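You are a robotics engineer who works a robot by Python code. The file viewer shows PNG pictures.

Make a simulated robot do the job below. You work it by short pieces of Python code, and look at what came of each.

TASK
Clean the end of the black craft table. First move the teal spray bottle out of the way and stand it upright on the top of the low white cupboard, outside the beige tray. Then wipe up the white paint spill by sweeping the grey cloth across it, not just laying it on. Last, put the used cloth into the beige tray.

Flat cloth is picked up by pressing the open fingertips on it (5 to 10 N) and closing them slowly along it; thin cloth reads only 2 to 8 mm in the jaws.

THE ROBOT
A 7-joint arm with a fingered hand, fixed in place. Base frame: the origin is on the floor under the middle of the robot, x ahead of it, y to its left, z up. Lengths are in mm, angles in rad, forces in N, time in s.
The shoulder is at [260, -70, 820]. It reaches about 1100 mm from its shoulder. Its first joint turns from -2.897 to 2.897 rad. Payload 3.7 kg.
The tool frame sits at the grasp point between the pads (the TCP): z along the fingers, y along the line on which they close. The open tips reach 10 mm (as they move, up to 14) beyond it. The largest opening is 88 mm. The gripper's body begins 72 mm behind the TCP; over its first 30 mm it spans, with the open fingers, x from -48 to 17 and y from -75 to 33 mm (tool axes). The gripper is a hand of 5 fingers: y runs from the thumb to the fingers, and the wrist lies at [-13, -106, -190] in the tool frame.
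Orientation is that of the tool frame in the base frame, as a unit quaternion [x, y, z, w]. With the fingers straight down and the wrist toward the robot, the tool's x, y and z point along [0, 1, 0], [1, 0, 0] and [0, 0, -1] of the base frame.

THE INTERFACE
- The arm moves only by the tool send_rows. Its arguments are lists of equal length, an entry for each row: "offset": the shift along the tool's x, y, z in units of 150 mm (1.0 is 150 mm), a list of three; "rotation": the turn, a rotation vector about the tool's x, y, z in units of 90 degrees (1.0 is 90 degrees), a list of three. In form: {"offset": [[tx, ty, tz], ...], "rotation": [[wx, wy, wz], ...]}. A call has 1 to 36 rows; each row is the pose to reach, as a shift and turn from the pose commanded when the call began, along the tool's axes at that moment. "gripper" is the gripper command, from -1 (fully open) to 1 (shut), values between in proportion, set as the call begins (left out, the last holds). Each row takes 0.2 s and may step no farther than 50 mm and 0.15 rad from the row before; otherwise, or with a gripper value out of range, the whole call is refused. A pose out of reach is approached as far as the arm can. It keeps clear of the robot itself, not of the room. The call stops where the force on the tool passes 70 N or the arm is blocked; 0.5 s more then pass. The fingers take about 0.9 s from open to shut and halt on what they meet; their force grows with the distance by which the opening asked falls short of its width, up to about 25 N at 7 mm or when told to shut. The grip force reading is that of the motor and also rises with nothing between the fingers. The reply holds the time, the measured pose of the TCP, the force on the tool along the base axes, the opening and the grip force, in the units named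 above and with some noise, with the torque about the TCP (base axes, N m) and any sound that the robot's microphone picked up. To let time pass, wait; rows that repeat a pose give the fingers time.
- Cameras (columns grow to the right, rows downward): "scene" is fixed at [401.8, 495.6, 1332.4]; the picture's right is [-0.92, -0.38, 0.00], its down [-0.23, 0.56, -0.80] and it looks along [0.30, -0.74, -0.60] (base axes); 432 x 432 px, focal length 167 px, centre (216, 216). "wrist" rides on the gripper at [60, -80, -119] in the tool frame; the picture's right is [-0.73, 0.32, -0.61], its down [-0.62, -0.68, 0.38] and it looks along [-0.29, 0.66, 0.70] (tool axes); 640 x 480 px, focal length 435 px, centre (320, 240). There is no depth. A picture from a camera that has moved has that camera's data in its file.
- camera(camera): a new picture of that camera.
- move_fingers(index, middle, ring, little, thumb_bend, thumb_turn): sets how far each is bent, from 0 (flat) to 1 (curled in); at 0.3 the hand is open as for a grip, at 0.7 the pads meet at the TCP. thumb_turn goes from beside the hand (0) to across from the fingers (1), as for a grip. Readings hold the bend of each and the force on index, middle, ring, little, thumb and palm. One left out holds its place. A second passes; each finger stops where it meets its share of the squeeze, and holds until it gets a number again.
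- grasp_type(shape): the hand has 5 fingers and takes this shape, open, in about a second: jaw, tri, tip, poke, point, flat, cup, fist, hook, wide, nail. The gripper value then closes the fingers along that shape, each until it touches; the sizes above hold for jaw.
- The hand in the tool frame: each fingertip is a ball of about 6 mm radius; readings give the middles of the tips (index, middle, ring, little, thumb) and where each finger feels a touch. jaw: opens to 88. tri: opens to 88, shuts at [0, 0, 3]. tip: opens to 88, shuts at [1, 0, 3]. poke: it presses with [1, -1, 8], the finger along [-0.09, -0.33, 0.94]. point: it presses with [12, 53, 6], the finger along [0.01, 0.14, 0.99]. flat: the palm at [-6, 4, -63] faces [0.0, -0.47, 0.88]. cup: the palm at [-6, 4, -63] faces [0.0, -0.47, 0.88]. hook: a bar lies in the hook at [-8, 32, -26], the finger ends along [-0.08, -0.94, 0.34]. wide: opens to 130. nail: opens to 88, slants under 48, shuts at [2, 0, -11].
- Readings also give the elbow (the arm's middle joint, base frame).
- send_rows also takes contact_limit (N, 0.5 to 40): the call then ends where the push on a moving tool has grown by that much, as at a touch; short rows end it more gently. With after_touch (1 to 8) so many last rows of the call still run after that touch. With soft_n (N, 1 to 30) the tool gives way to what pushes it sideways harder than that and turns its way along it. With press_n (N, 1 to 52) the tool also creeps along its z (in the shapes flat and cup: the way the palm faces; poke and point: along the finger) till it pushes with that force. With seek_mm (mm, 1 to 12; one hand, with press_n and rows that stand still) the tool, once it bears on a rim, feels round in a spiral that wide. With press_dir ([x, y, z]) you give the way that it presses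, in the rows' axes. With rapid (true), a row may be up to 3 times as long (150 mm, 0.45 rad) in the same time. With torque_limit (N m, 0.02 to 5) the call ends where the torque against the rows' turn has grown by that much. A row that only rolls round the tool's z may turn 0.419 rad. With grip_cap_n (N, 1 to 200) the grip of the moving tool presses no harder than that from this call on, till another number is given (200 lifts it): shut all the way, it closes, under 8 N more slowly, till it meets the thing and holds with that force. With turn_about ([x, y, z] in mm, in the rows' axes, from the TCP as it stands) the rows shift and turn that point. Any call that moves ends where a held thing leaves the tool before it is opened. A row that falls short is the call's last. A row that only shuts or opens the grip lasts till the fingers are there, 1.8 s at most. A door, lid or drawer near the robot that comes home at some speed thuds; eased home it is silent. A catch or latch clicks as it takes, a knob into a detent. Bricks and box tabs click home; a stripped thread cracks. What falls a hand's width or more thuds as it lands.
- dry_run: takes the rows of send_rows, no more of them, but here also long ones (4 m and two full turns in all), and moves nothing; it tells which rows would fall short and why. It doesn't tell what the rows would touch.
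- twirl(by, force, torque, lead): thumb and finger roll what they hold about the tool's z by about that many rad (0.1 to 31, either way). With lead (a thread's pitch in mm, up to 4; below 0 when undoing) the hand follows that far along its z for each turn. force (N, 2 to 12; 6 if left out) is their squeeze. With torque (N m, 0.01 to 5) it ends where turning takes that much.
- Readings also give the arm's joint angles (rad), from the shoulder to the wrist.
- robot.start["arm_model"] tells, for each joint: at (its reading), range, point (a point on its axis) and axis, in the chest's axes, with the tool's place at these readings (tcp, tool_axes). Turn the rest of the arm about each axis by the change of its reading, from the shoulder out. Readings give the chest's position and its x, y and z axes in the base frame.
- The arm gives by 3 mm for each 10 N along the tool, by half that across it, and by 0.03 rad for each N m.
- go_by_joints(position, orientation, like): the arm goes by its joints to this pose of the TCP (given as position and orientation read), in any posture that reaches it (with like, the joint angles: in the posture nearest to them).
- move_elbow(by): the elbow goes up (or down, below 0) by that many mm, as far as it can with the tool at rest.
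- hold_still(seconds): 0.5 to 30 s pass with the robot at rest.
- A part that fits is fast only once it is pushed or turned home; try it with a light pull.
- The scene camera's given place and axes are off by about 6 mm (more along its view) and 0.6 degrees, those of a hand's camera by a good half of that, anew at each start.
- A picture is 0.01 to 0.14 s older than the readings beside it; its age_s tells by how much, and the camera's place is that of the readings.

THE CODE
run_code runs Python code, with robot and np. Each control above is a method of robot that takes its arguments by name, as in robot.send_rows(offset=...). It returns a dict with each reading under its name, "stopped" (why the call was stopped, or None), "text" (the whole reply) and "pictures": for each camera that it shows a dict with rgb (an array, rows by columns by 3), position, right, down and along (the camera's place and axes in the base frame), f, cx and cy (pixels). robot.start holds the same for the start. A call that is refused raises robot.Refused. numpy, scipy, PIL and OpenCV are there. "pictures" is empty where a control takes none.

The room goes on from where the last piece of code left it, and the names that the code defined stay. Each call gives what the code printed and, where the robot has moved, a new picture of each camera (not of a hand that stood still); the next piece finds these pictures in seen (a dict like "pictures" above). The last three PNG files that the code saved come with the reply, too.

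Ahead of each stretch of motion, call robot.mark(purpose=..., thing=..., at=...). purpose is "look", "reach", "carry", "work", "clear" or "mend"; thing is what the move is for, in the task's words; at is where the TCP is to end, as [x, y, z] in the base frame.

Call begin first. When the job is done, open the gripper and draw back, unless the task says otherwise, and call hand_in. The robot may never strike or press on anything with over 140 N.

Request:
begin()

```text
The code runs in /workdir/runs/start0.
time: 0.0
position: [358.5, -475.7, 1089.8]
orientation: [0.707, 0.707, 0.0, 0.0]
force: [-0.8, 0.2, 0.1]
wrist_torque: [0.06, -0.01, -0.01]
width: 87.8
grip_force: 0.2
shape: jaw
bend: [0.3, 0.3, 0.3, 0.3, 0.3, 0.97]
finger forces: [0.0, 0.0, 0.0, 0.0, 0.1, 0.0]
fingertips: [[4.9, 48.7, 2.3], [-8.6, 49.9, 3.5], [-23.2, 50.2, 1.1], [-35.8, 48.0, -16.1], [-0.2, -50.6, 0.5]]
joint angles: [1.456, -0.086, -0.12, 1.777, 0.639, 1.477, -1.648]
elbow: [254.6, -70.3, 1286.7]
chest position: [260.3, -0.8, 819.3]
chest axes: [[1.0, -0.0002, -0.0007], [0.0002, 1.0, 0.0008], [0.0007, -0.0008, 1.0]]
at 0 s; pictures: scene, wrist
```

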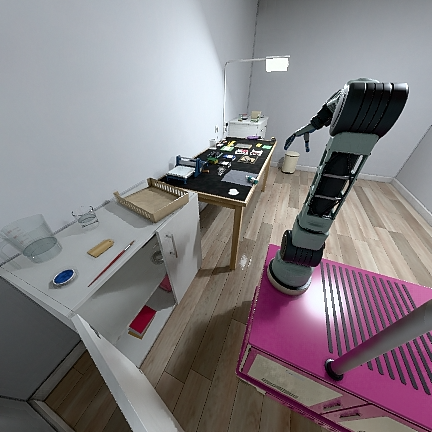

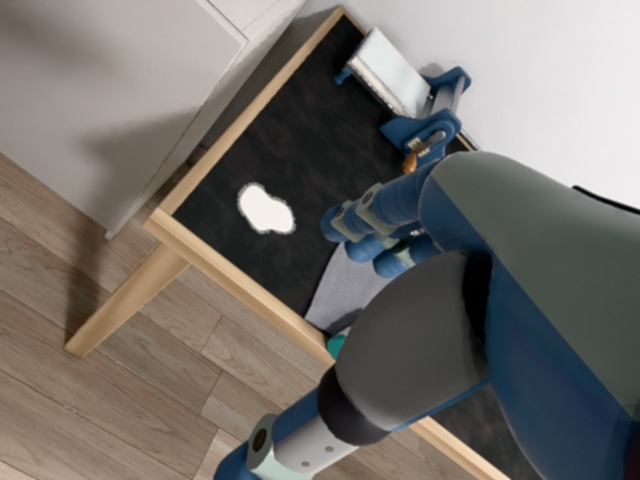

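```python
import numpy as np, cv2
from PIL import Image
print(robot.start.keys())
for k,v in robot.start['pictures'].items():
    print(k,{a:b for a,b in v.items() if a!='rgb'})
print(robot.start['arm_model'])
s=robot.start['pictures']['scene']['rgb']
Image.fromarray(s).resize((1296,1296),Image.LANCZOS).save('s_full.png')
Image.fromarray(s[130:230,170:290]).resize((1200,1000),Image.BICUBIC).save('s_crop.png')
w=robot.start['pictures']['wrist']['rgb']
Image.fromarray(w).resize((1280,960),Image.LANCZOS).save('w_full.png')
```

```text
dict_keys(['stopped', 'text', 'time', 'position', 'orientation', 'force', 'wrist_torque', 'width', 'grip_force', 'shape', 'bend', 'finger forces', 'fingertips', 'joint angles', 'elbow', 'chest position', 'chest axes', 'pictures', 'arm_model'])
scene {'position': array([ 401.8,  495.6, 1332.4]), 'right': array([-0.9245, -0.3812,  0.    ]), 'down': array([-0.2305,  0.559 , -0.7965]), 'along': array([ 0.3036, -0.7363, -0.6047]), 'f': 167.3, 'cx': 216.0, 'cy': 216.0, 'age_s': 0.07}
wrist {'position': array([ 280. , -417.5, 1207.9]), 'right': array([ 0.3239, -0.7263,  0.6062]), 'down': array([-0.6813, -0.6237, -0.3833]), 'along': array([ 0.6564, -0.2889, -0.6969]), 'f': 435.4, 'cx': 320.0, 'cy': 240.0, 'age_s': 0.037}
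{'at': [1.45613, -0.08517, -0.12095, 1.77709, 0.63897, 1.4762, -1.64794], 'range': [[-2.86234, 2.86234], [-1.46608, 2.05949], [-2.56563, 2.56563], [0.03491, 2.56563], [-2.86234, 2.86234], [-2.00713, 2.00713], [-3.00197, 3.00197]], 'point': [[-0.5, -69.5, -159.4], [-0.6, -69.4, 0.6], [-2.0, -57.5, 140.0], [-5.7, -71.3, 468.8], [-6.8, -207.8, 494.4], [-8.1, -487.0, 460.4], [34.1, -487.0, 404.5]], 'axis': [[0.0007, -0.0008, -1.0], [0.9934, 0.1143, 0.0006], [-0.0104, 0.0852, 0.9963], [0.9999, -0.0058, 0.011], [-0.0045, -0.9927, -0.1208], [0.7958, -0.0767, 0.6007], [0.6024, -0.0008, -0.7982]], 'slides': [False, False, False, False, False, False, False], 'tcp': [98.0, -474.5, 270.7], 'tool_axes': [[0.0002, 1.0, -0.0008], [1.0, -0.0002, 0.0008], [0.0008, -0.0008, -1.0]]}
at 0 s; pictures: s_full.png, s_crop.png, w_full.png
```

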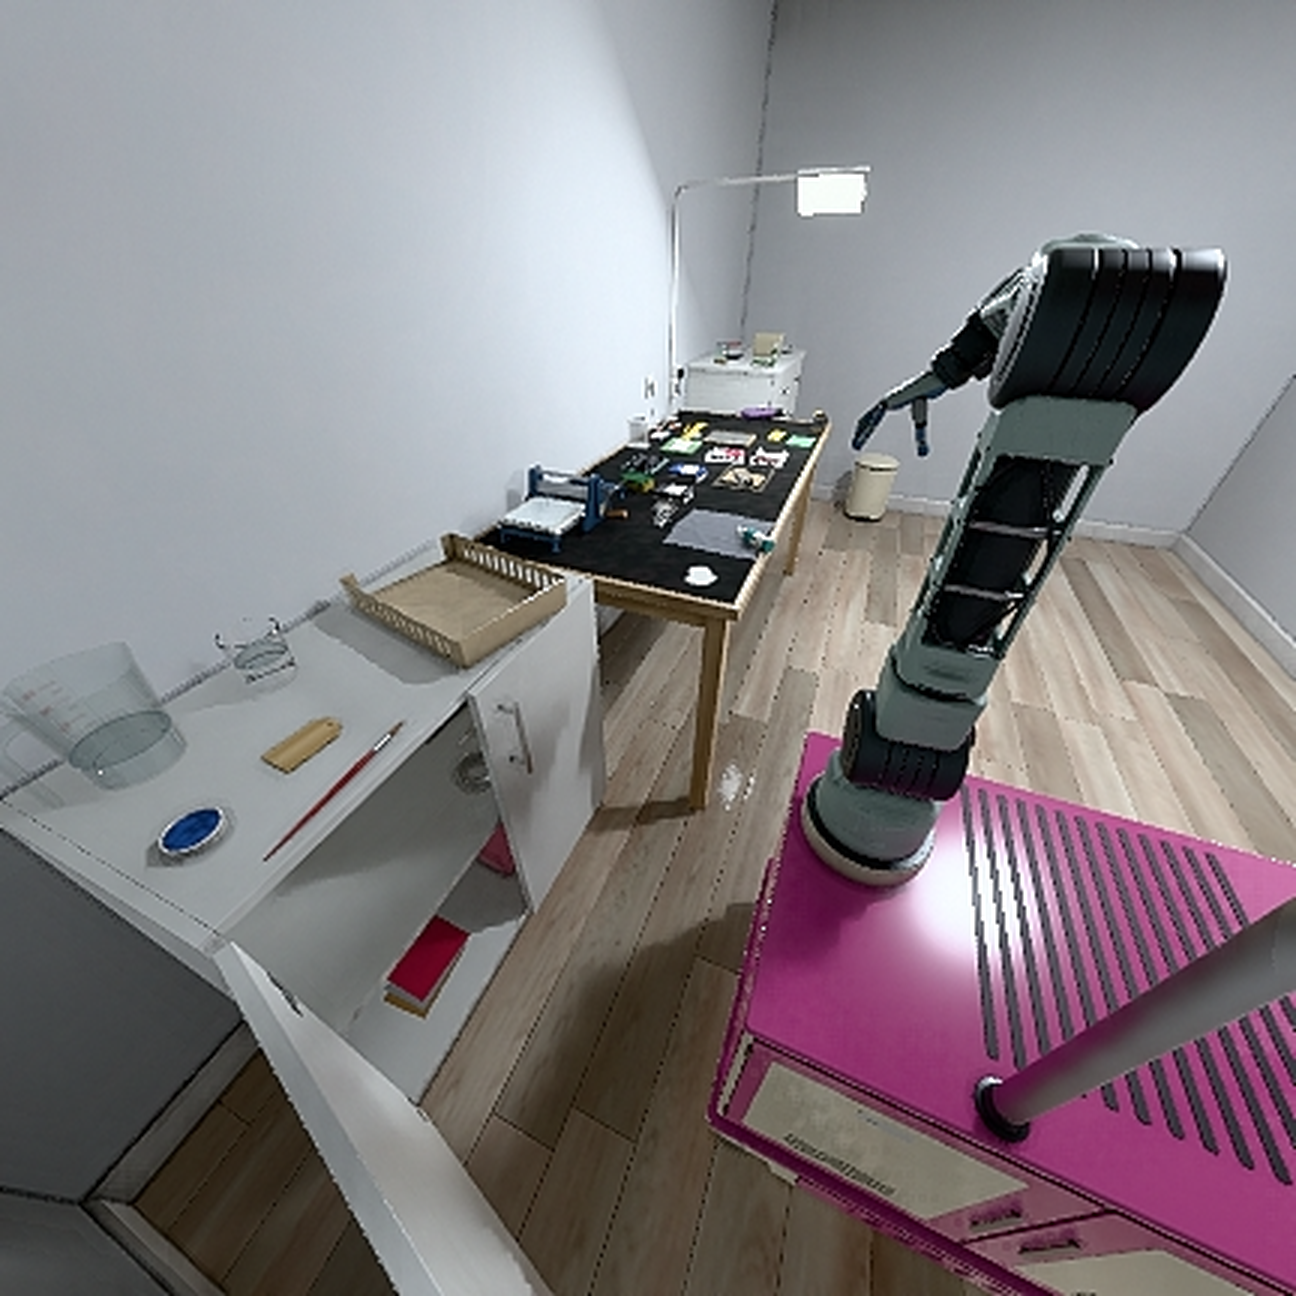

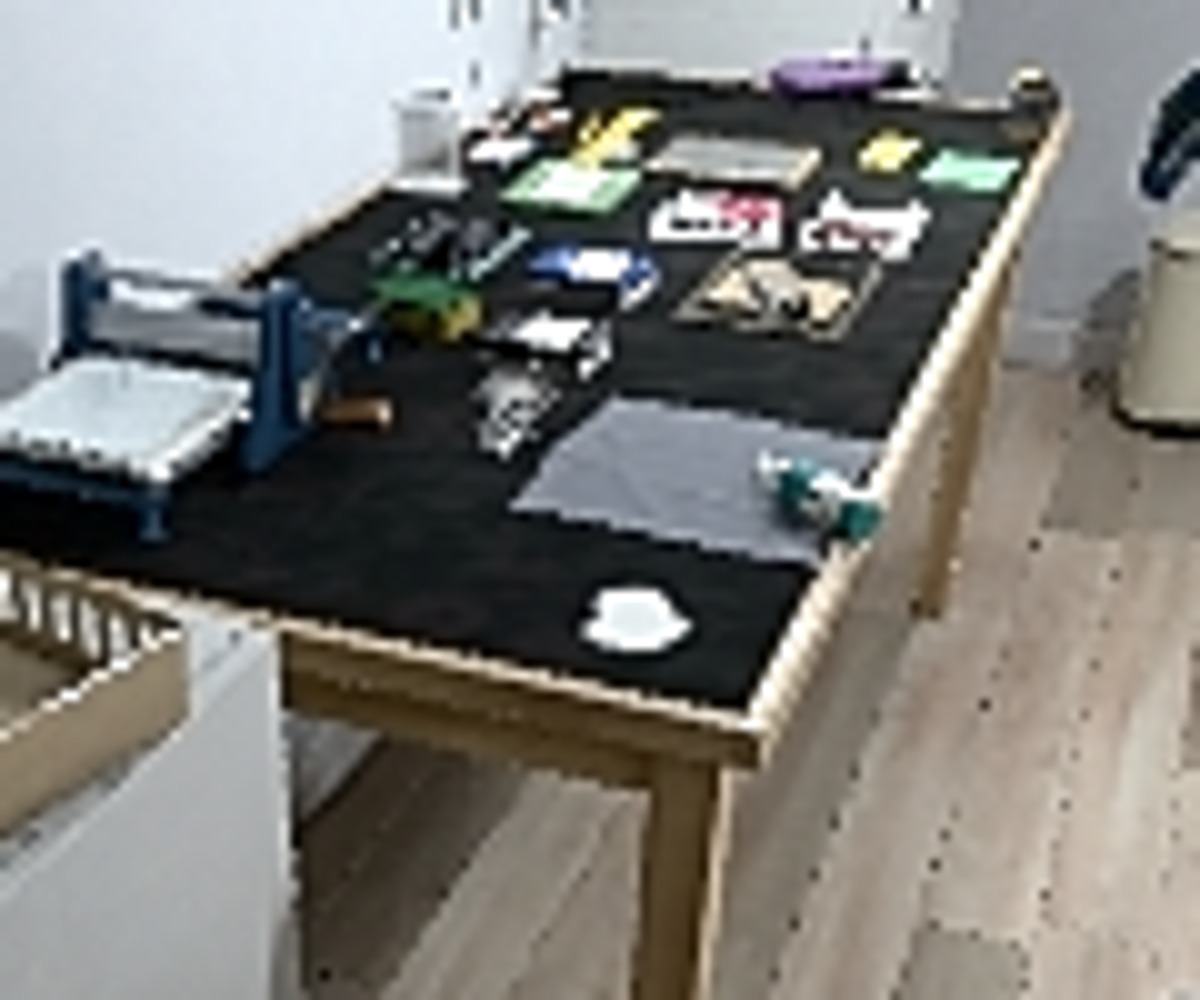

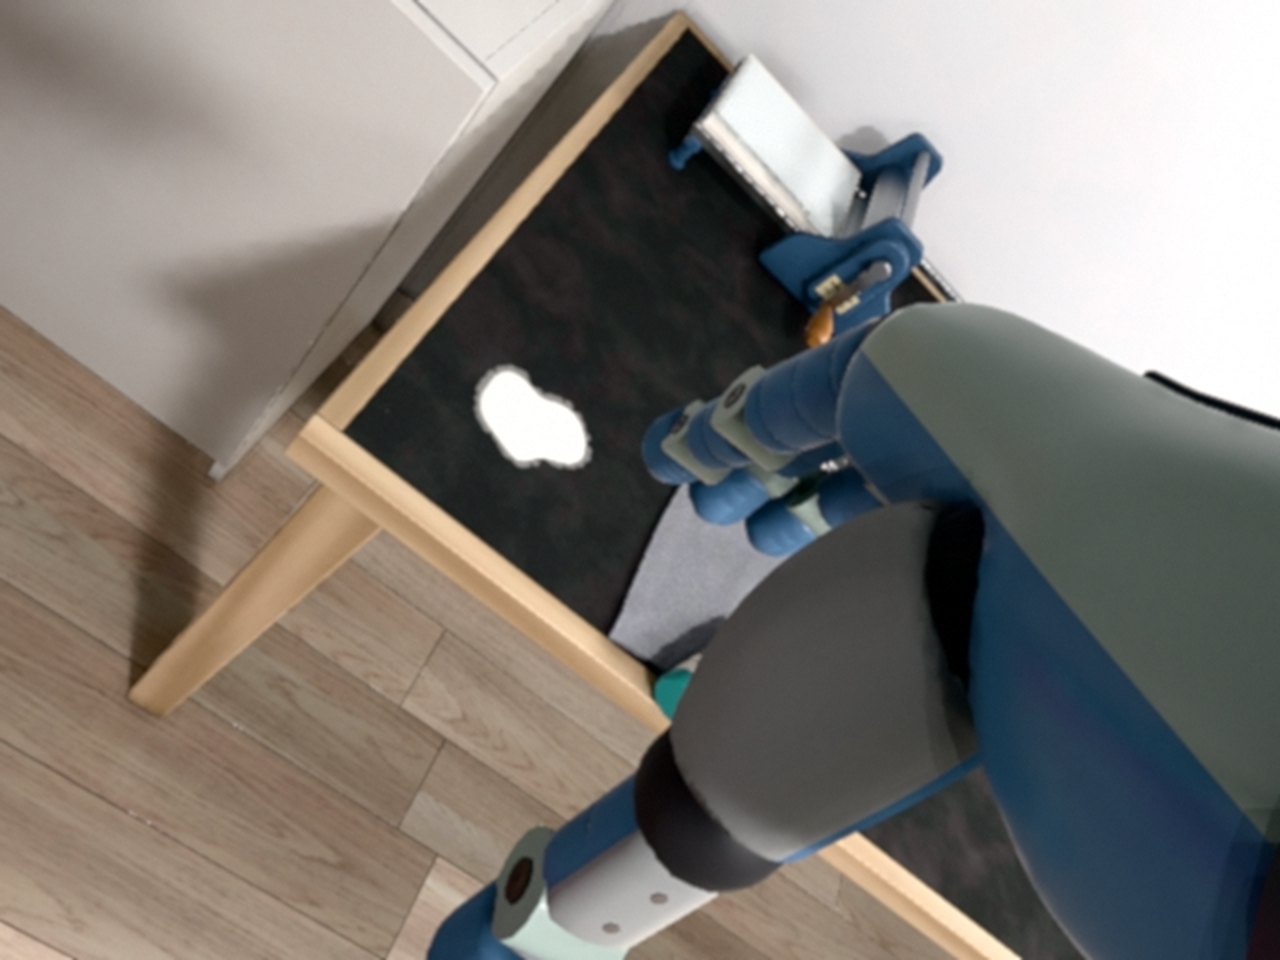

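```python
from scipy.spatial.transform import Rotation as Rot
S0=robot.start['pictures']['scene']; W0=robot.start['pictures']['wrist']
def ray(c,u,v):
    d=np.array(c['along'])+(u-c['cx'])/c['f']*np.array(c['right'])+(v-c['cy'])/c['f']*np.array(c['down'])
    return np.array(c['position'],float),d/np.linalg.norm(d)
def onz(c,u,v,z):
    o,d=ray(c,u,v); return o+d*(z-o[2])/d[2]
def proj(c,p):
    q=np.array(p,float)-c['position']; z=q@c['along']
    return np.array([c['cx']+c['f']*(q@c['right'])/z,c['cy']+c['f']*(q@c['down'])/z])
def tri(*obs):
    A=np.zeros((3,3));b=np.zeros(3);rs=[]
    for c,u,v in obs:
        o,d=ray(c,u,v);M=np.eye(3)-np.outer(d,d);A+=M;b+=M@o;rs.append((o,M))
    p=np.linalg.solve(A,b)
    return p.round(1),[round(float(np.linalg.norm(M@(p-o))),1) for o,M in rs]
print('spill',tri((S0,170+63.5,130+62.0),(W0,266,209)))
print('table corner',tri((S0,170+76.2,130+73.3),(W0,144,224)))
print('table black corner',tri((S0,170+74.5,130+71),(W0,172,215.5)))
print('cupboard corner',tri((S0,170+27.5,130+63),(W0,248,41)))
print('leg',tri((S0,702/3,808/3),(W0,73,352)), onz(S0,702/3,808/3,0), onz(W0,81,358,0))
print('cloth corner',tri((S0,170+81.5,130+56.2),(W0,304,317)))
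acc=[robot.camera(camera='scene')['pictures']['scene']['rgb'].astype(float) for i in range(8)]
sa=np.mean(acc,0).astype(np.uint8)
Image.fromarray(sa[160:210,215:275]).resize((1200,1000),Image.BICUBIC).save('s_crop.png')
Image.fromarray(sa[170:330,0:210]).resize((1260,960),Image.BICUBIC).save('s_crop2.png')
```

```text
spill (array([ 683.9, -511.3,  755.6]), [0.1, 0.1])
table corner (array([ 559.9, -404.9,  749.9]), [7.1, 7.1])
table black corner (array([ 580.4, -421.3,  757.2]), [1.3, 1.3])
cupboard corner (array([ 877.7, -340.7,  797.9]), [2.9, 2.9])
leg (array([ 607.5, -458.7,  -36.5]), [2.6, 2.6]) [ 604.54470078 -434.10105799    0.        ] [ 593.24703982 -480.6382739     0.        ]
cloth corner (array([ 581.5, -630.5,  761.4]), [3.6, 3.6])
at 0 s; pictures: s_crop.png, s_crop2.png
```

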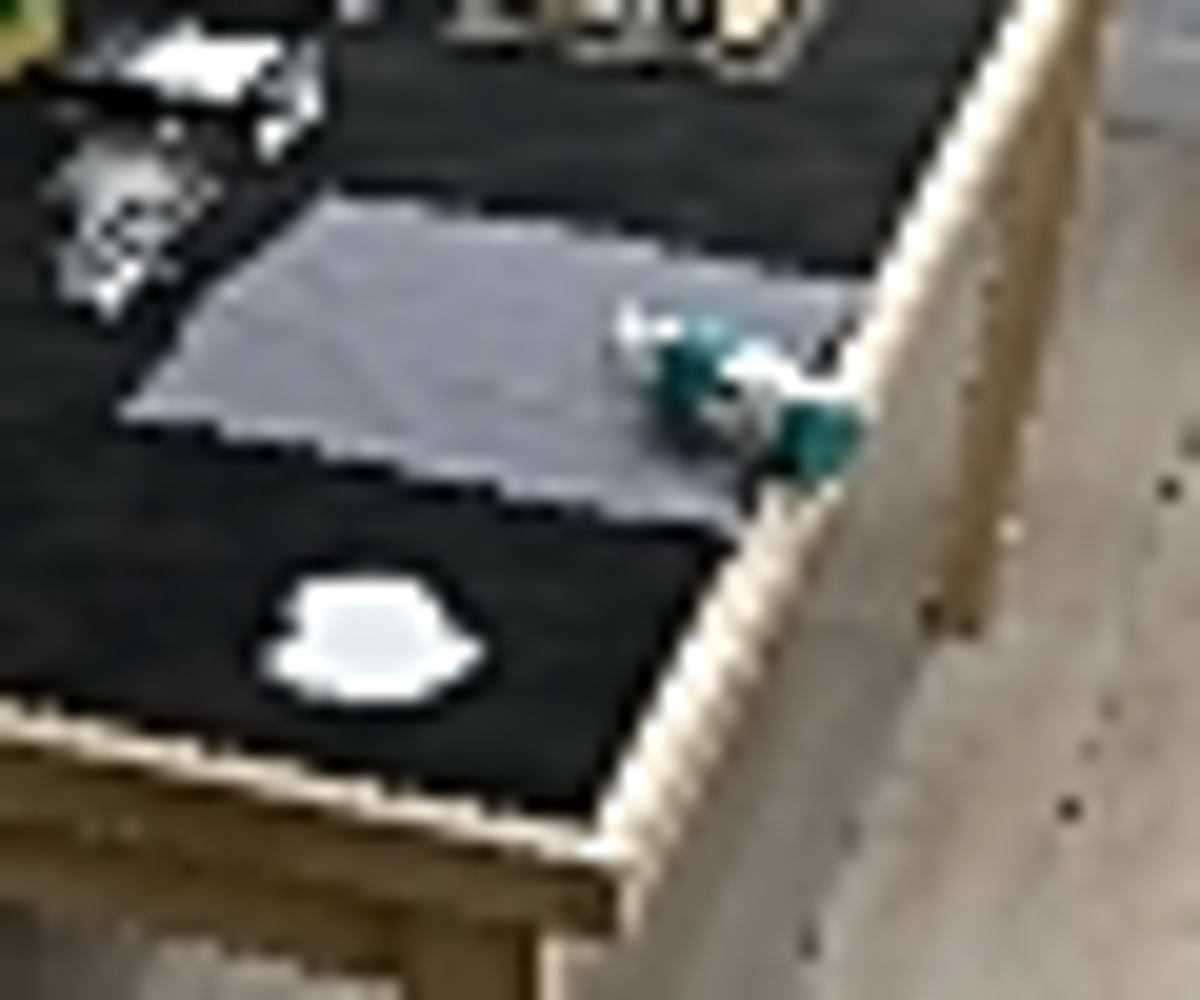

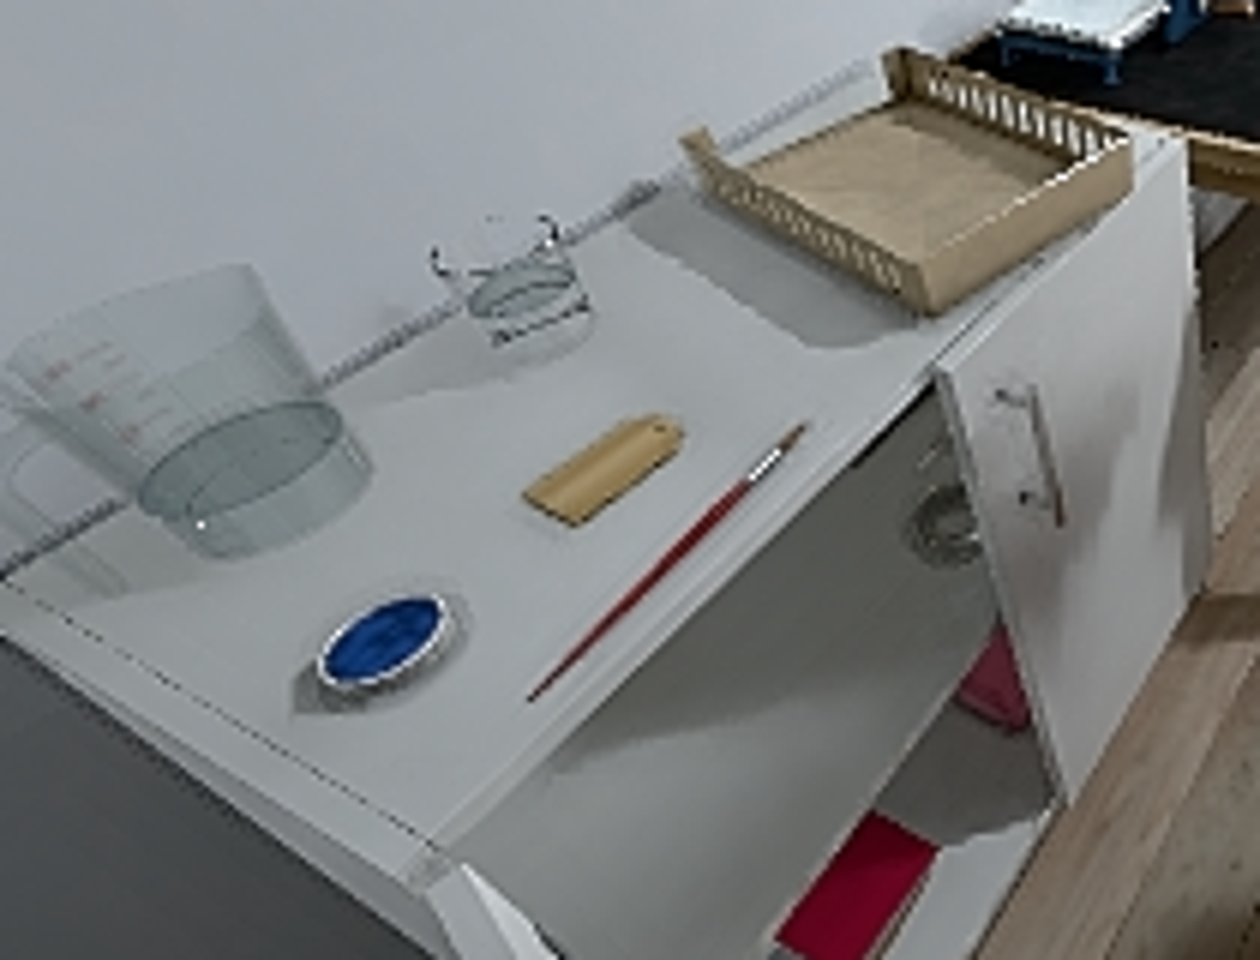

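```python
def sc(x,y): return (215+x/20,160+y/20)
def sc2(x,y): return (x/6,170+y/6)
for n,p in dict(c1=(120,412),c2=(330,195),c3=(870,285),c4=(740,535)).items(): print('cloth',n,onz(S0,*sc(*p),757).round())
for n,p in dict(top=(620,325),shoulder=(690,370),label=(750,395),base=(820,440)).items(): print('bottle',n,onz(S0,*sc(*p),780).round())
print('bottle base', tri((S0,*sc(820,440)),(W0,338,347)))
for n,p in dict(trayFL=(930,315),trayFR=(1130,195),trayBR=(900,100),trayBL=(715,200),glass=(540,330),jug=(280,500),tag1=(550,510),tag2=(670,425),brushtip=(805,425),brushend=(530,700),dish=(385,655),cFL=(430,870),cFR=(1180,140),cBL=(0,600),cBR=(880,60)).items(): print(n,onz(S0,*sc2(*p),800).round())
for n,p in dict(a=(238,200),b=(254,183),c=(296,222),d=(262,234),e=(285,234),tb=(343,13),press=(338,83),press2=(381,130),cl=(341,243)).items(): print(n,onz(W0,*p,756).round())
# top-down ortho
def ortho(c,img,z,x0,x1,y0,y1,s=1.0):
    ys=np.arange(y1,y0,-1/s); xs=np.arange(x1,x0,-1/s)
    Y,X=np.meshgrid(ys,xs)
    P=np.stack([X,Y,np.full_like(X,z)],-1)-c['position']
    Z=P@c['along']; U=c['cx']+c['f']*(P@c['right'])/Z-0.5; V=c['cy']+c['f']*(P@c['down'])/Z-0.5
    U[Z<=0]=-9;V[Z<=0]=-9
    o=cv2.remap(img,U.astype(np.float32),V.astype(np.float32),cv2.INTER_CUBIC)
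    g=100 if s<2 else 50
    for x in np.arange(np.ceil(x0/g)*g,x1,g):
        r=int((x1-x)*s); cv2.line(o,(0,r),(o.shape[1],r),(255,255,0),1); cv2.putText(o,str(int(x)),(2,r-2),0,0.45,(255,0,0),1)
    for y in np.arange(np.ceil(y0/g)*g,y1,g):
        q=int((y1-y)*s); cv2.line(o,(q,0),(q,o.shape[0]),(255,255,0),1); cv2.putText(o,str(int(y)),(q+2,12),0,0.45,(255,0,0),1)
    return o
Image.fromarray(ortho(S0,sa,800,700,1350,-450,600,1.2)).save('o1.png')
Image.fromarray(ortho(S0,sa,757,450,1250,-1200,-300,1.2)).save('o2.png')
Image.fromarray(ortho(W0,W0['rgb'],757,450,1250,-1200,-300,1.2)).save('o3.png')
```

```text
cloth c1 [ 830. -647.  757.]
cloth c2 [ 823. -890.  757.]
cloth c3 [ 581. -883.  757.]
cloth c4 [ 581. -637.  757.]
bottle top [ 658. -751.  780.]
bottle shoulder [ 622. -720.  780.]
bottle label [ 596. -707.  780.]
bottle base [ 563. -678.  780.]
bottle base (array([ 563.4, -683.5,  777. ]), [0.7, 0.7])
trayFL [931.  14. 800.]
trayFR [ 870. -212.  800.]
trayBR [1213. -287.  800.]
trayBL [1239.  -50.  800.]
glass [1214.  151.  800.]
jug [1210.  342.  800.]
tag1 [1033.  278.  800.]
tag2 [1025.  190.  800.]
brushtip [933. 152. 800.]
brushend [918. 377. 800.]
dish [1023.  390.  800.]
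cFL [879. 458. 800.]
cFR [ 875. -327.  800.]
cBL [1281.  456.  800.]
cBR [1307. -363.  800.]
a [ 663. -473.  756.]
b [ 706. -477.  756.]
c [ 702. -559.  756.]
d [ 644. -525.  756.]
e [ 670. -553.  756.]
tb [1280. -420.  756.]
press [1055. -497.  756.]
press2 [1047. -622.  756.]
cl [ 730. -639.  756.]
at 0 s; pictures: o1.png, o2.png, o3.png
```

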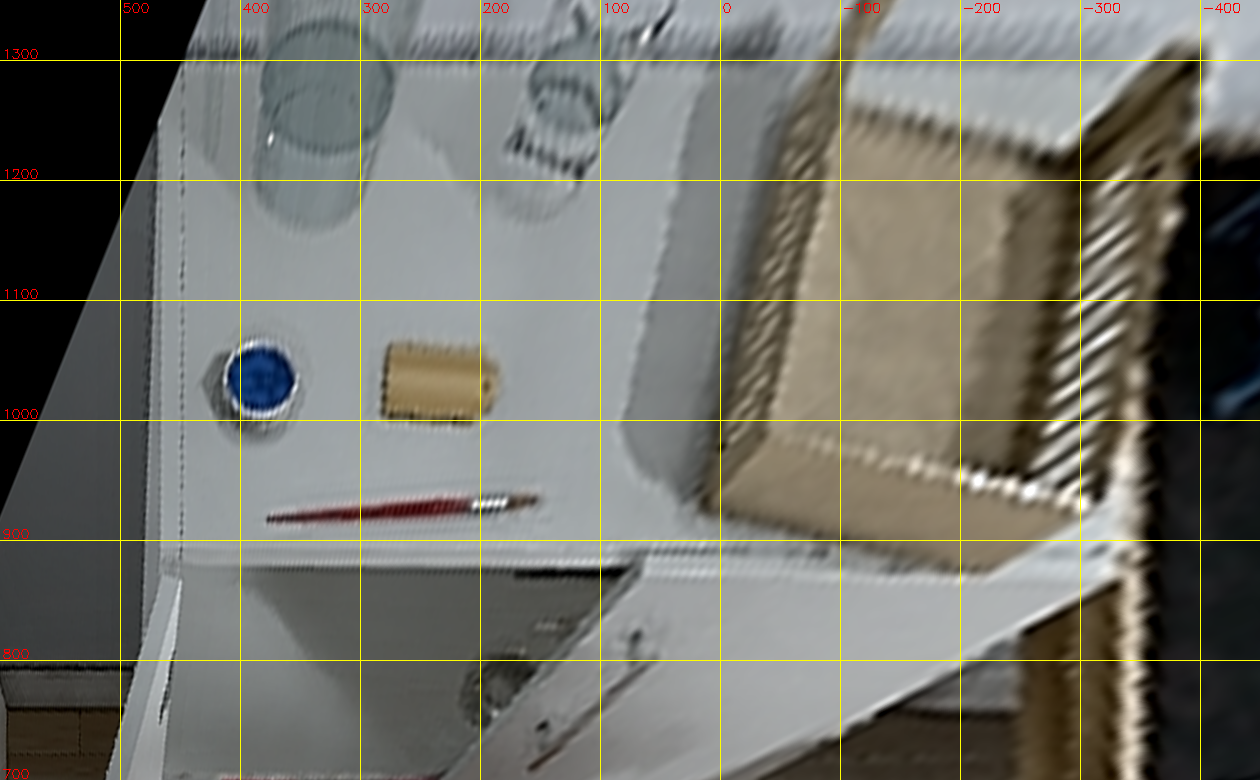

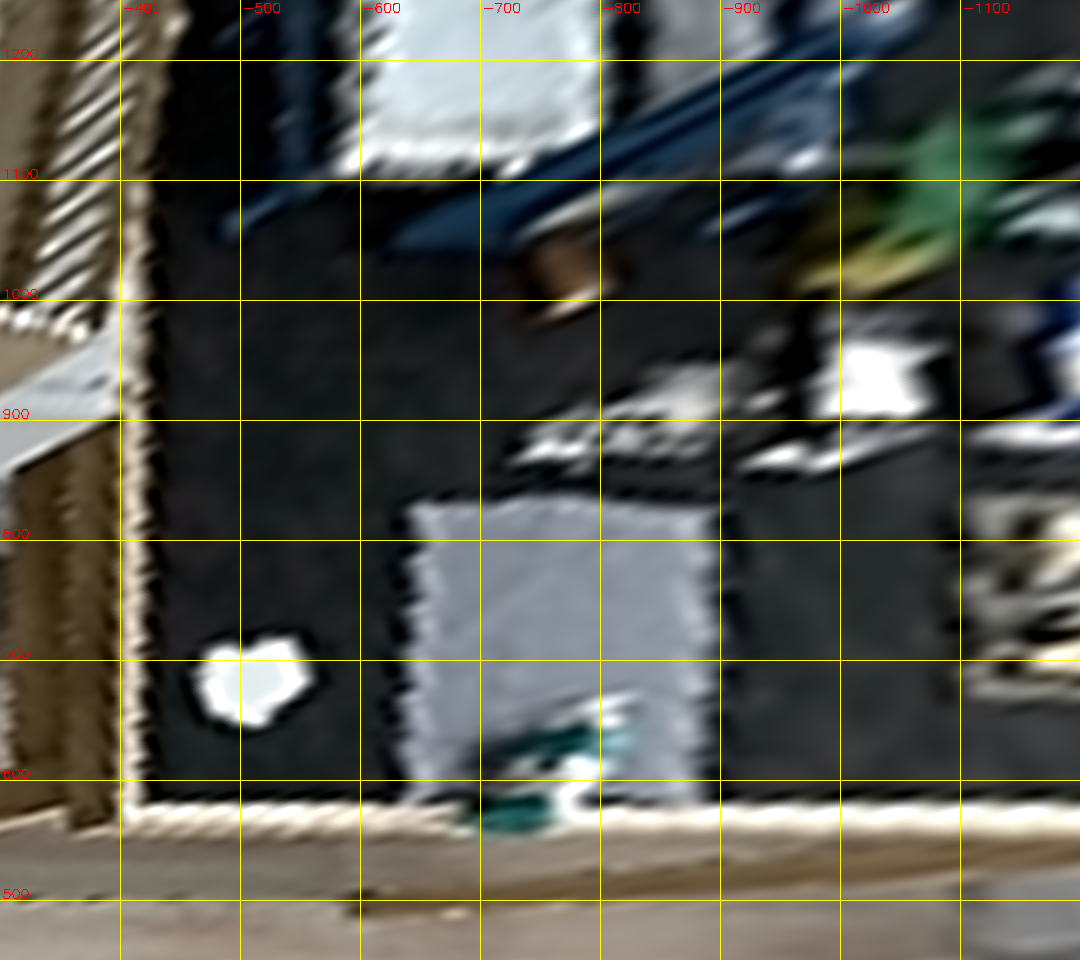

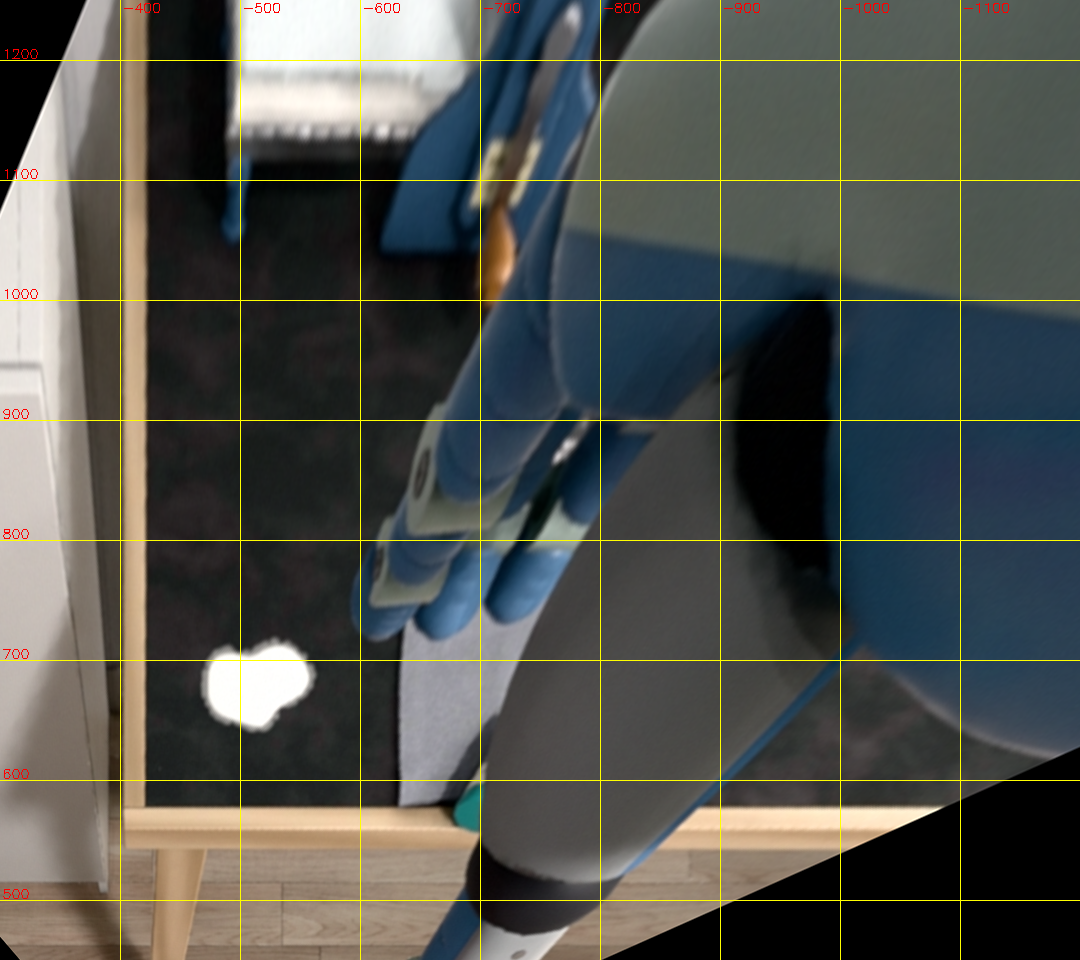

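```python
from scipy.spatial.transform import Slerp
from scipy.interpolate import CubicSpline, PchipInterpolator
AM=robot.start['arm_model']; CH=np.array(robot.start['chest position']); CA=np.array(robot.start['chest axes']).T
def fk(q):
    R=np.eye(3); t=np.zeros(3); pts=[]
    for i in range(7):
        p=np.array(AM['point'][i]); a=np.array(AM['axis'][i]); a=a/np.linalg.norm(a)
        pts.append(CH+CA@(R@p+t))
        Ri=Rot.from_rotvec(a*(q[i]-AM['at'][i])).as_matrix()
        t=t+R@(p-Ri@p); R=R@Ri
    return CH+CA@(R@np.array(AM['tcp'])+t), CA@R@np.array(AM['tool_axes']).T, np.array(pts)
RNG=np.array(AM['range'])
def ik(p,R,q0,it=100):
    q=np.array(q0,float)
    for _ in range(it):
        P,M,_=fk(q); e=np.r_[(p-P)/300,Rot.from_matrix(R@M.T).as_rotvec()]
        if np.linalg.norm(e)<1e-4: break
        J=np.zeros((6,7))
        for i in range(7):
            d=q.copy(); d[i]+=1e-5; P2,M2,_=fk(d); J[:,i]=np.r_[(P2-P)/300,Rot.from_matrix(M2@M.T).as_rotvec()]/1e-5
        dq=J.T@np.linalg.solve(J@J.T+1e-3*np.eye(6),e); dq*=min(1,0.3/max(1e-9,np.abs(dq).max()))
        q=np.clip(q+dq,RNG[:,0],RNG[:,1])
    return q,np.linalg.norm(e)
class St: pass
st=St(); st.p=np.array([358.5,-475.7,1089.8]); st.R=Rot.from_quat(robot.start['orientation']).as_matrix(); st.last=robot.start
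def frame(x,z):
    z=np.array(z,float); z/=np.linalg.norm(z); x=np.array(x,float); x=x-z*(x@z); x/=np.linalg.norm(x)
    return np.stack([x,np.cross(z,x),z],1)
def path(wps,step=40,rstep=0.125,p0=None,R0=None,ease=True,nmin=1):
    """smooth path through waypoints [(p,R)], returns list of (p,R)"""
    p0=st.p if p0 is None else p0; R0=st.R if R0 is None else R0
    Ps=[np.array(p0,float)]+[np.array(w[0],float) for w in wps]; Rs=[R0]+[w[1] for w in wps]
    T=[0]
    for i in range(1,len(Ps)):
        T.append(T[-1]+max(np.linalg.norm(Ps[i]-Ps[i-1])/step,Rot.from_matrix(Rs[i]@Rs[i-1].T).magnitude()/rstep,1e-3))
    T=np.array(T); f=PchipInterpolator(T,np.array(Ps)) if len(T)>2 else (lambda t: Ps[0]+np.outer(t/T[-1],Ps[1]-Ps[0]))
    sl=Slerp(T,Rot.from_matrix(np.array(Rs)))
    tt=np.linspace(0,T[-1],600); PP=f(tt); RR=sl(tt)
    ds=np.maximum(np.linalg.norm(np.diff(PP,axis=0),axis=1)/step,(RR[1:]*RR[:-1].inv()).magnitude()/rstep)
    s=np.r_[0,np.cumsum(ds)]; L=s[-1]
    n=max(nmin,int(np.ceil(L+(1.0 if ease and L>1.5 else 0))))
    w=np.ones(n)
    if ease and n>=3: w[0]=w[-1]=0.5
    u=np.cumsum(w)/w.sum()*L
    t=np.clip(np.interp(u,s,tt),0,T[-1])
    return [(p,r) for p,r in zip(f(t),sl(t).as_matrix())]
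def rows(poses,p0=None,R0=None):
    p0=st.p if p0 is None else p0; R0=st.R if R0 is None else R0
    off=[(R0.T@(p-p0)/150).tolist() for p,R in poses]
    rot=[(Rot.from_matrix(R0.T@R).as_rotvec()/(np.pi/2)).tolist() for p,R in poses]
    return dict(offset=off,rotation=rot)
def meas(r): return np.array(r['position'],float),Rot.from_quat(r['orientation']).as_matrix()
def show(r,keys=('time','stopped','position','orientation','force','wrist_torque','width','grip_force','finger forces','joint angles','elbow')):
    print({k:r.get(k) for k in keys})
def go(poses,verbose=True,**kw):
    r=robot.send_rows(**rows(poses),**kw); st.last=r
    if r['stopped'] or 'press_n' in kw or 'soft_n' in kw: st.p,st.R=meas(r)
    else: st.p,st.R=poses[-1]
    if verbose: print(r['text'])
    return r
def simq(poses,q0,every=3):
    q=q0
    for i,(p,R) in enumerate(poses):
        q,e=ik(p,R,q)
        if i%every==0 or i==len(poses)-1: 
            pts=fk(q)[2]; print(i,p.round(),q.round(2),round(e,4),'elbow',pts[3].round(),'wrist',pts[5].round())
    return q
a=np.array([0.81,-0.58,0]); a/=np.linalg.norm(a); Z=np.array([0,0,1.])
t=np.radians(15)
Rg=frame(a,-np.cos(t)*Z-np.sin(t)*a)
pg=np.array([608,-715,782.])
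pp=path([(pg-Rg[:,2]*130,Rg)])
print(len(pp)); print(robot.dry_run(**rows(pp))['text'])
q1=simq(pp,robot.start['joint angles'])
q2=simq([(pg,Rg)],q1)
h=np.array([np.cos(0.3),np.sin(0.3),0])
Rp=frame(Z,np.cos(t)*h-np.sin(t)*Z)
pp2=path([(pg+[0,0,100],Rg),(np.array([930,90,960.]),Rp),(np.array([975,100,865.]),Rp)],p0=pg,R0=Rg)
q3=simq(pp2,q2)
```

```text
19
every row is in reach
fingertips at the last pose, as now bent (base frame): [[611.0, -777.0, 904.0], [599.0, -769.0, 907.0], [588.0, -762.0, 914.0], [583.0, -756.0, 932.0], [665.0, -694.0, 907.0]]
0 [ 366. -483. 1085.] [ 1.45 -0.08 -0.11  1.79  0.64  1.42 -1.59] 0.0 elbow [ 256.  -73. 1288.] wrist [ 261. -488. 1275.]
3 [ 412. -526. 1054.] [ 1.42 -0.07 -0.01  1.83  0.55  1.07 -1.21] 0.0 elbow [ 261.  -81. 1288.] wrist [ 322. -491. 1249.]
6 [ 458. -569. 1024.] [ 1.36 -0.    0.1   1.83  0.27  0.78 -0.64] 0.0 elbow [ 272. -110. 1286.] wrist [ 397. -501. 1221.]
9 [ 505. -612.  994.] [ 1.24  0.12  0.13  1.76 -0.24  0.71  0.13] 0.0001 elbow [ 297. -161. 1278.] wrist [ 481. -524. 1191.]
12 [ 551. -655.  963.] [ 1.05  0.3   0.05  1.61 -0.58  0.87  0.75] 0.0 elbow [ 350. -222. 1254.] wrist [ 570. -561. 1159.]
15 [ 597. -699.  933.] [ 0.92  0.52 -0.03  1.35 -0.66  1.15  1.1 ] 0.0001 elbow [ 421. -283. 1205.] wrist [ 658. -615. 1124.]
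18 [ 635. -735.  908.] [ 0.86  0.75 -0.1   1.03 -0.63  1.42  1.28] 0.0 elbow [ 483. -336. 1134.] wrist [ 727. -670. 1094.]
0 [ 608. -715.  782.] [ 0.85  0.75 -0.12  1.34 -0.67  1.17  1.47] 0.0 elbow [ 485. -335. 1134.] wrist [ 700. -650.  969.]
0 [ 608. -715.  801.] [ 0.85  0.73 -0.11  1.32 -0.67  1.2   1.45] 0.0 elbow [ 481. -331. 1140.] wrist [ 700. -650.  988.]
3 [ 611. -706.  893.] [ 0.88  0.6  -0.08  1.3  -0.61  1.21  1.35] 0.0 elbow [ 446. -303. 1181.] wrist [ 679. -634. 1087.]
6 [ 639. -604.  919.] [ 0.87  0.34  0.    1.64 -0.54  0.92  1.45] 0.0 elbow [ 385. -218. 1246.] wrist [ 643. -519. 1119.]
9 [ 672. -492.  932.] [ 0.78  0.15  0.06  1.89 -0.52  0.75  1.59] 0.0 elbow [ 340. -147. 1275.] wrist [ 632. -403. 1126.]
12 [ 708. -381.  941.] [ 0.67  0.02  0.14  2.06 -0.58  0.63  1.83] 0.0 elbow [ 301.  -96. 1286.] wrist [ 631. -291. 1123.]
15 [ 745. -270.  947.] [ 0.56 -0.06  0.26  2.16 -0.75  0.56  2.19] 0.0 elbow [ 276.  -68. 1288.] wrist [ 636. -182. 1114.]
18 [ 785. -161.  952.] [ 0.48 -0.06  0.44  2.2  -1.04  0.56  2.67] 0.0 elbow [ 277.  -59. 1288.] wrist [ 646.  -77. 1098.]
21 [830. -53. 956.] [ 0.27  0.03  0.51  2.17 -1.39  0.69  3.  ] 0.152 elbow [ 315.  -65. 1285.] wrist [ 663.   22. 1074.]
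24 [887.  49. 959.] [ 0.63  1.26  1.88  2.09 -2.33  2.    3.  ] 0.0001 elbow [ 638. -298.  977.] wrist [ 692.  111. 1035.]
27 [954.  97. 920.] [ 0.53  1.35  1.72  2.   -2.67  1.85  3.  ] 0.0001 elbow [ 671. -265.  930.] wrist [745. 143. 957.]
29 [975. 100. 865.] [ 0.51  1.45  1.66  1.98 -2.78  1.83  3.  ] 0.0001 elbow [ 683. -261.  881.] wrist [765. 146. 902.]
at 0 s; pictures: scene, wrist
```

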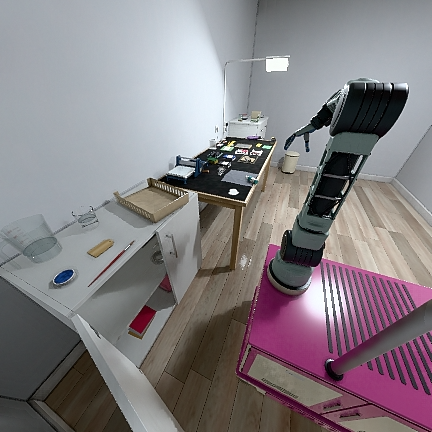

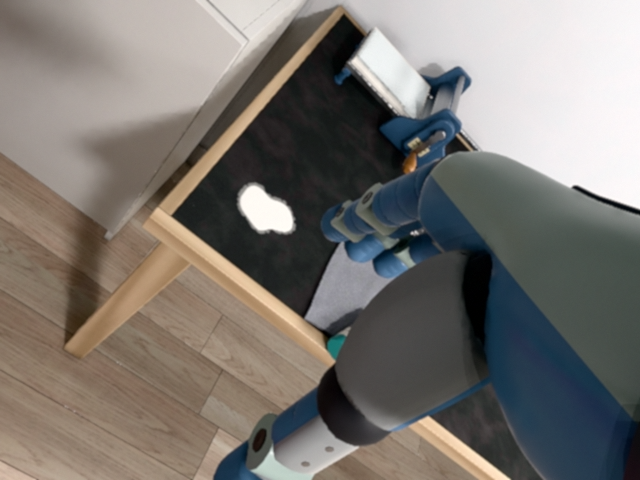

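```python
pl=np.array([975,100,865.])
for tdeg in (10,25):
  t=np.radians(tdeg)
  Rg=frame(a,-np.cos(t)*Z-np.sin(t)*a); qg,_=ik(pg,Rg,q2)
  print('tilt',tdeg,qg.round(2))
  for hd in (-30,0,20,45,70,90,110):
    h=np.array([np.cos(np.radians(hd)),np.sin(np.radians(hd)),0]); Rp=frame(Z,np.cos(t)*h-np.sin(t)*Z)
    out=[]
    for q0 in ([0,0.6,0,1.6,0,-0.8,0],[0,0.6,0,1.6,-1.5,1,2],[0,0.6,0,1.6,1.5,1,-1.5]):
        q,e=ik(pl,Rp,q0); out.append((q.round(2).tolist(),round(float(e),2)))
    print(hd,fk(q)[2][5].round(),out)
```

```text
tilt 10 [ 0.85  0.71 -0.12  1.4  -0.68  1.07  1.54]
-30 [817. 296. 912.] [([-0.29, 0.82, 0.38, 1.49, 1.57, -1.78, 0.63], 0.0), ([-1.23, 1.39, -1.5, 1.49, -0.06, 0.93, 3.0], 0.0), ([0.14, 1.61, 1.82, 1.61, 2.86, 2.01, -3.0], 0.95)]
0 [760. 193. 885.] [([-0.18, 0.64, 0.4, 1.85, 1.2, -1.38, 0.74], 0.0), ([0.38, 1.48, 1.64, 1.86, -2.86, 2.01, 3.0], 0.19), ([0.39, 1.61, 1.75, 1.94, 2.86, 2.01, -3.0], 0.72)]
20 [761. 135. 886.] [([-0.06, 0.56, 0.41, 2.01, 0.83, -1.13, 0.87], 0.0), ([0.54, 1.48, 1.66, 2.01, -2.86, 1.78, 3.0], 0.05), ([-1.32, 1.34, -1.54, 2.01, 2.86, 0.37, -0.08], 0.0)]
45 [766.  41. 886.] [([0.18, 0.55, 0.49, 2.07, 0.19, -0.89, 1.11], 0.0), ([0.74, 1.43, 1.63, 2.07, -2.85, 1.2, 3.0], 0.0), ([-1.14, 1.05, -1.34, 2.07, 2.86, 0.92, -0.54], 0.06)]
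70 [811. -41. 885.] [([0.51, 0.67, 0.74, 1.98, -0.57, -0.68, 1.4], 0.0), ([0.87, 1.35, 1.55, 1.98, -2.85, 0.53, 3.0], 0.0), ([0.06, 0.55, 0.14, 1.98, 2.48, 0.87, -1.37], 0.0)]
90 [869. -89. 885.] [([0.73, 0.93, 1.05, 1.8, -1.43, -0.46, 1.87], 0.0), ([0.27, 0.65, 0.32, 1.8, -1.24, -0.92, 2.04], 0.0), ([0.11, 0.63, 0.1, 1.8, 1.95, 1.02, -1.05], 0.0)]
110 [ 940. -114.  885.] [([0.58, 0.92, 0.83, 1.56, -1.99, -0.84, 2.4], 0.0), ([0.76, 1.7, 1.86, 1.56, -0.81, 0.65, 0.61], 0.0), ([0.11, 0.75, 0.07, 1.56, 1.6, 1.27, -0.84], 0.0)]
tilt 25 [ 0.85  0.82 -0.12  1.21 -0.68  1.35  1.35]
-30 [806. 278. 976.] [([-0.32, 0.76, 0.31, 1.44, 1.79, -1.65, 0.4], 0.0), ([-1.14, 1.07, -1.17, 1.44, -0.33, 1.04, 3.0], 0.0), ([0.13, 1.64, 2.0, 1.63, 2.86, 2.01, -3.0], 1.17)]
0 [798. 206. 934.] [([-0.24, 0.57, 0.31, 1.8, 1.46, -1.19, 0.43], 0.0), ([0.37, 1.36, 1.63, 1.8, -2.54, 2.01, 3.0], 0.12), ([-1.3, 1.06, -1.35, 1.8, 2.86, -0.31, -0.36], 0.0)]
20 [772. 139. 934.] [([-0.15, 0.49, 0.3, 1.95, 1.1, -0.88, 0.54], 0.0), ([0.54, 1.28, 1.6, 1.95, -2.5, 1.71, 3.0], 0.0), ([-1.28, 0.99, -1.35, 1.95, 2.86, 0.15, -0.55], 0.0)]
45 [775.  49. 934.] [([0.11, 0.46, 0.41, 2.02, 0.4, -0.6, 0.84], 0.0), ([0.72, 1.09, 1.48, 2.02, -2.49, 1.07, 3.0], 0.0), ([-0.95, 0.63, -0.95, 2.02, 2.86, 0.55, -1.13], 0.0)]
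70 [815. -30. 934.] [([0.53, 0.61, 0.8, 1.94, -0.45, -0.39, 1.19], 0.0), ([0.82, 1.0, 1.36, 1.94, -2.63, 0.41, 3.0], 0.0), ([-0.03, 0.48, 0.05, 1.94, 2.36, 0.61, -1.34], 0.0)]
90 [869. -77. 934.] [([0.85, 1.2, 1.48, 1.78, -1.27, 0.19, 1.35], 0.0), ([0.5, 0.66, 0.68, 1.78, -1.52, -0.52, 2.06], 0.0), ([0.03, 0.56, 0.02, 1.78, 1.8, 0.84, -1.01], 0.0)]
110 [ 936. -103.  934.] [([0.53, 0.81, 0.76, 1.56, -2.14, -0.76, 2.44], 0.0), ([0.77, 1.48, 1.72, 1.56, -0.78, 0.65, 0.55], 0.0), ([0.04, 0.68, -0.01, 1.56, 1.47, 1.14, -0.86], 0.0)]
at 0 s; pictures: none, as the robot has not moved
```

```python
t=np.radians(10)
Rg=frame(a,-np.cos(t)*Z-np.sin(t)*a)
pg=np.array([605,-712,778.])
pre=pg-Rg[:,2]*115
robot.mark(purpose='reach',thing='teal spray bottle',at=pg.tolist())
r=go(path([(pre,Rg)]))
```

```text
time: 5.2
position: [620.6, -722.0, 891.9]
orientation: [0.948, -0.305, -0.084, -0.027]
force: [-0.1, -0.5, -0.2]
wrist_torque: [0.02, -0.02, 0.01]
width: 87.8
grip_force: 0.0
shape: jaw
bend: [0.3, 0.3, 0.3, 0.3, 0.3, 0.97]
finger forces: [0.1, 0.0, 0.1, 0.0, 0.0, 0.0]
fingertips: [[4.9, 48.7, 2.3], [-8.6, 49.9, 3.5], [-23.2, 50.2, 1.1], [-35.8, 48.0, -16.1], [-0.2, -50.6, 0.5]]
joint angles: [0.853, 0.658, -0.119, 1.216, -0.623, 1.26, 1.381]
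elbow: [464.4, -312.6, 1163.7]
joints allow a turn about the tool's z of: [0.873, -3.142]
chest position: [260.6, -1.3, 819.2]
chest axes: [[1.0, 0.0, -0.0011], [0.0, 1.0, 0.0014], [0.0011, -0.0014, 1.0]]
at 5 s; pictures: scene, wrist
```

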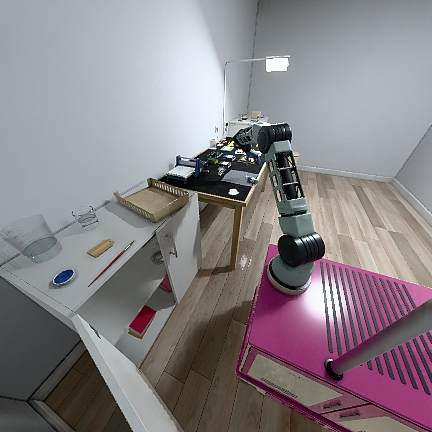

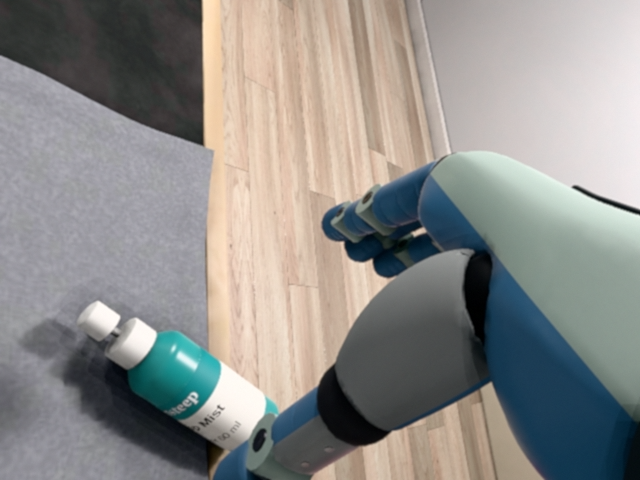

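```python
W1=seen['wrist']; print({k:v for k,v in W1.items() if k!='rgb'})
Image.fromarray(W1['rgb'][270:480,50:310]).resize((1300,1050),Image.BICUBIC).save('w1.png')
Image.fromarray(ortho(W1,W1['rgb'],777,500,750,-900,-600,4)).save('o1.png')
Image.fromarray(W0['rgb'][310:380,300:370]).resize((980,980),Image.BICUBIC).save('w0.png')
print('cloth corner',onz(W1,213,151,757), tri((W1,213,151),(S0,*sc(870,285))))
for v in (20,100,200,300,400): print(onz(W1,202+v*0.012,v,756).round(1))
```

```text
{'position': array([ 733.3, -705.4,  997.2]), 'right': array([-0.6832,  0.0906,  0.7245]), 'down': array([-0.1584,  0.9502, -0.2682]), 'along': array([-0.7128, -0.298 , -0.635 ]), 'f': 435.4, 'cx': 320.0, 'cy': 240.0, 'age_s': 0.039}
cloth corner [ 570.93588353 -868.38844742  757.        ] (array([ 577.7, -861.7,  766.3]), [0.4, 0.4])
[ 577.9 -983.8  756. ]
[ 578.  -909.2  756. ]
[ 578.  -828.4  756. ]
[ 578.  -758.8  756. ]
[ 578.1 -698.2  756. ]
at 5 s; pictures: w1.png, o1.png, w0.png
```

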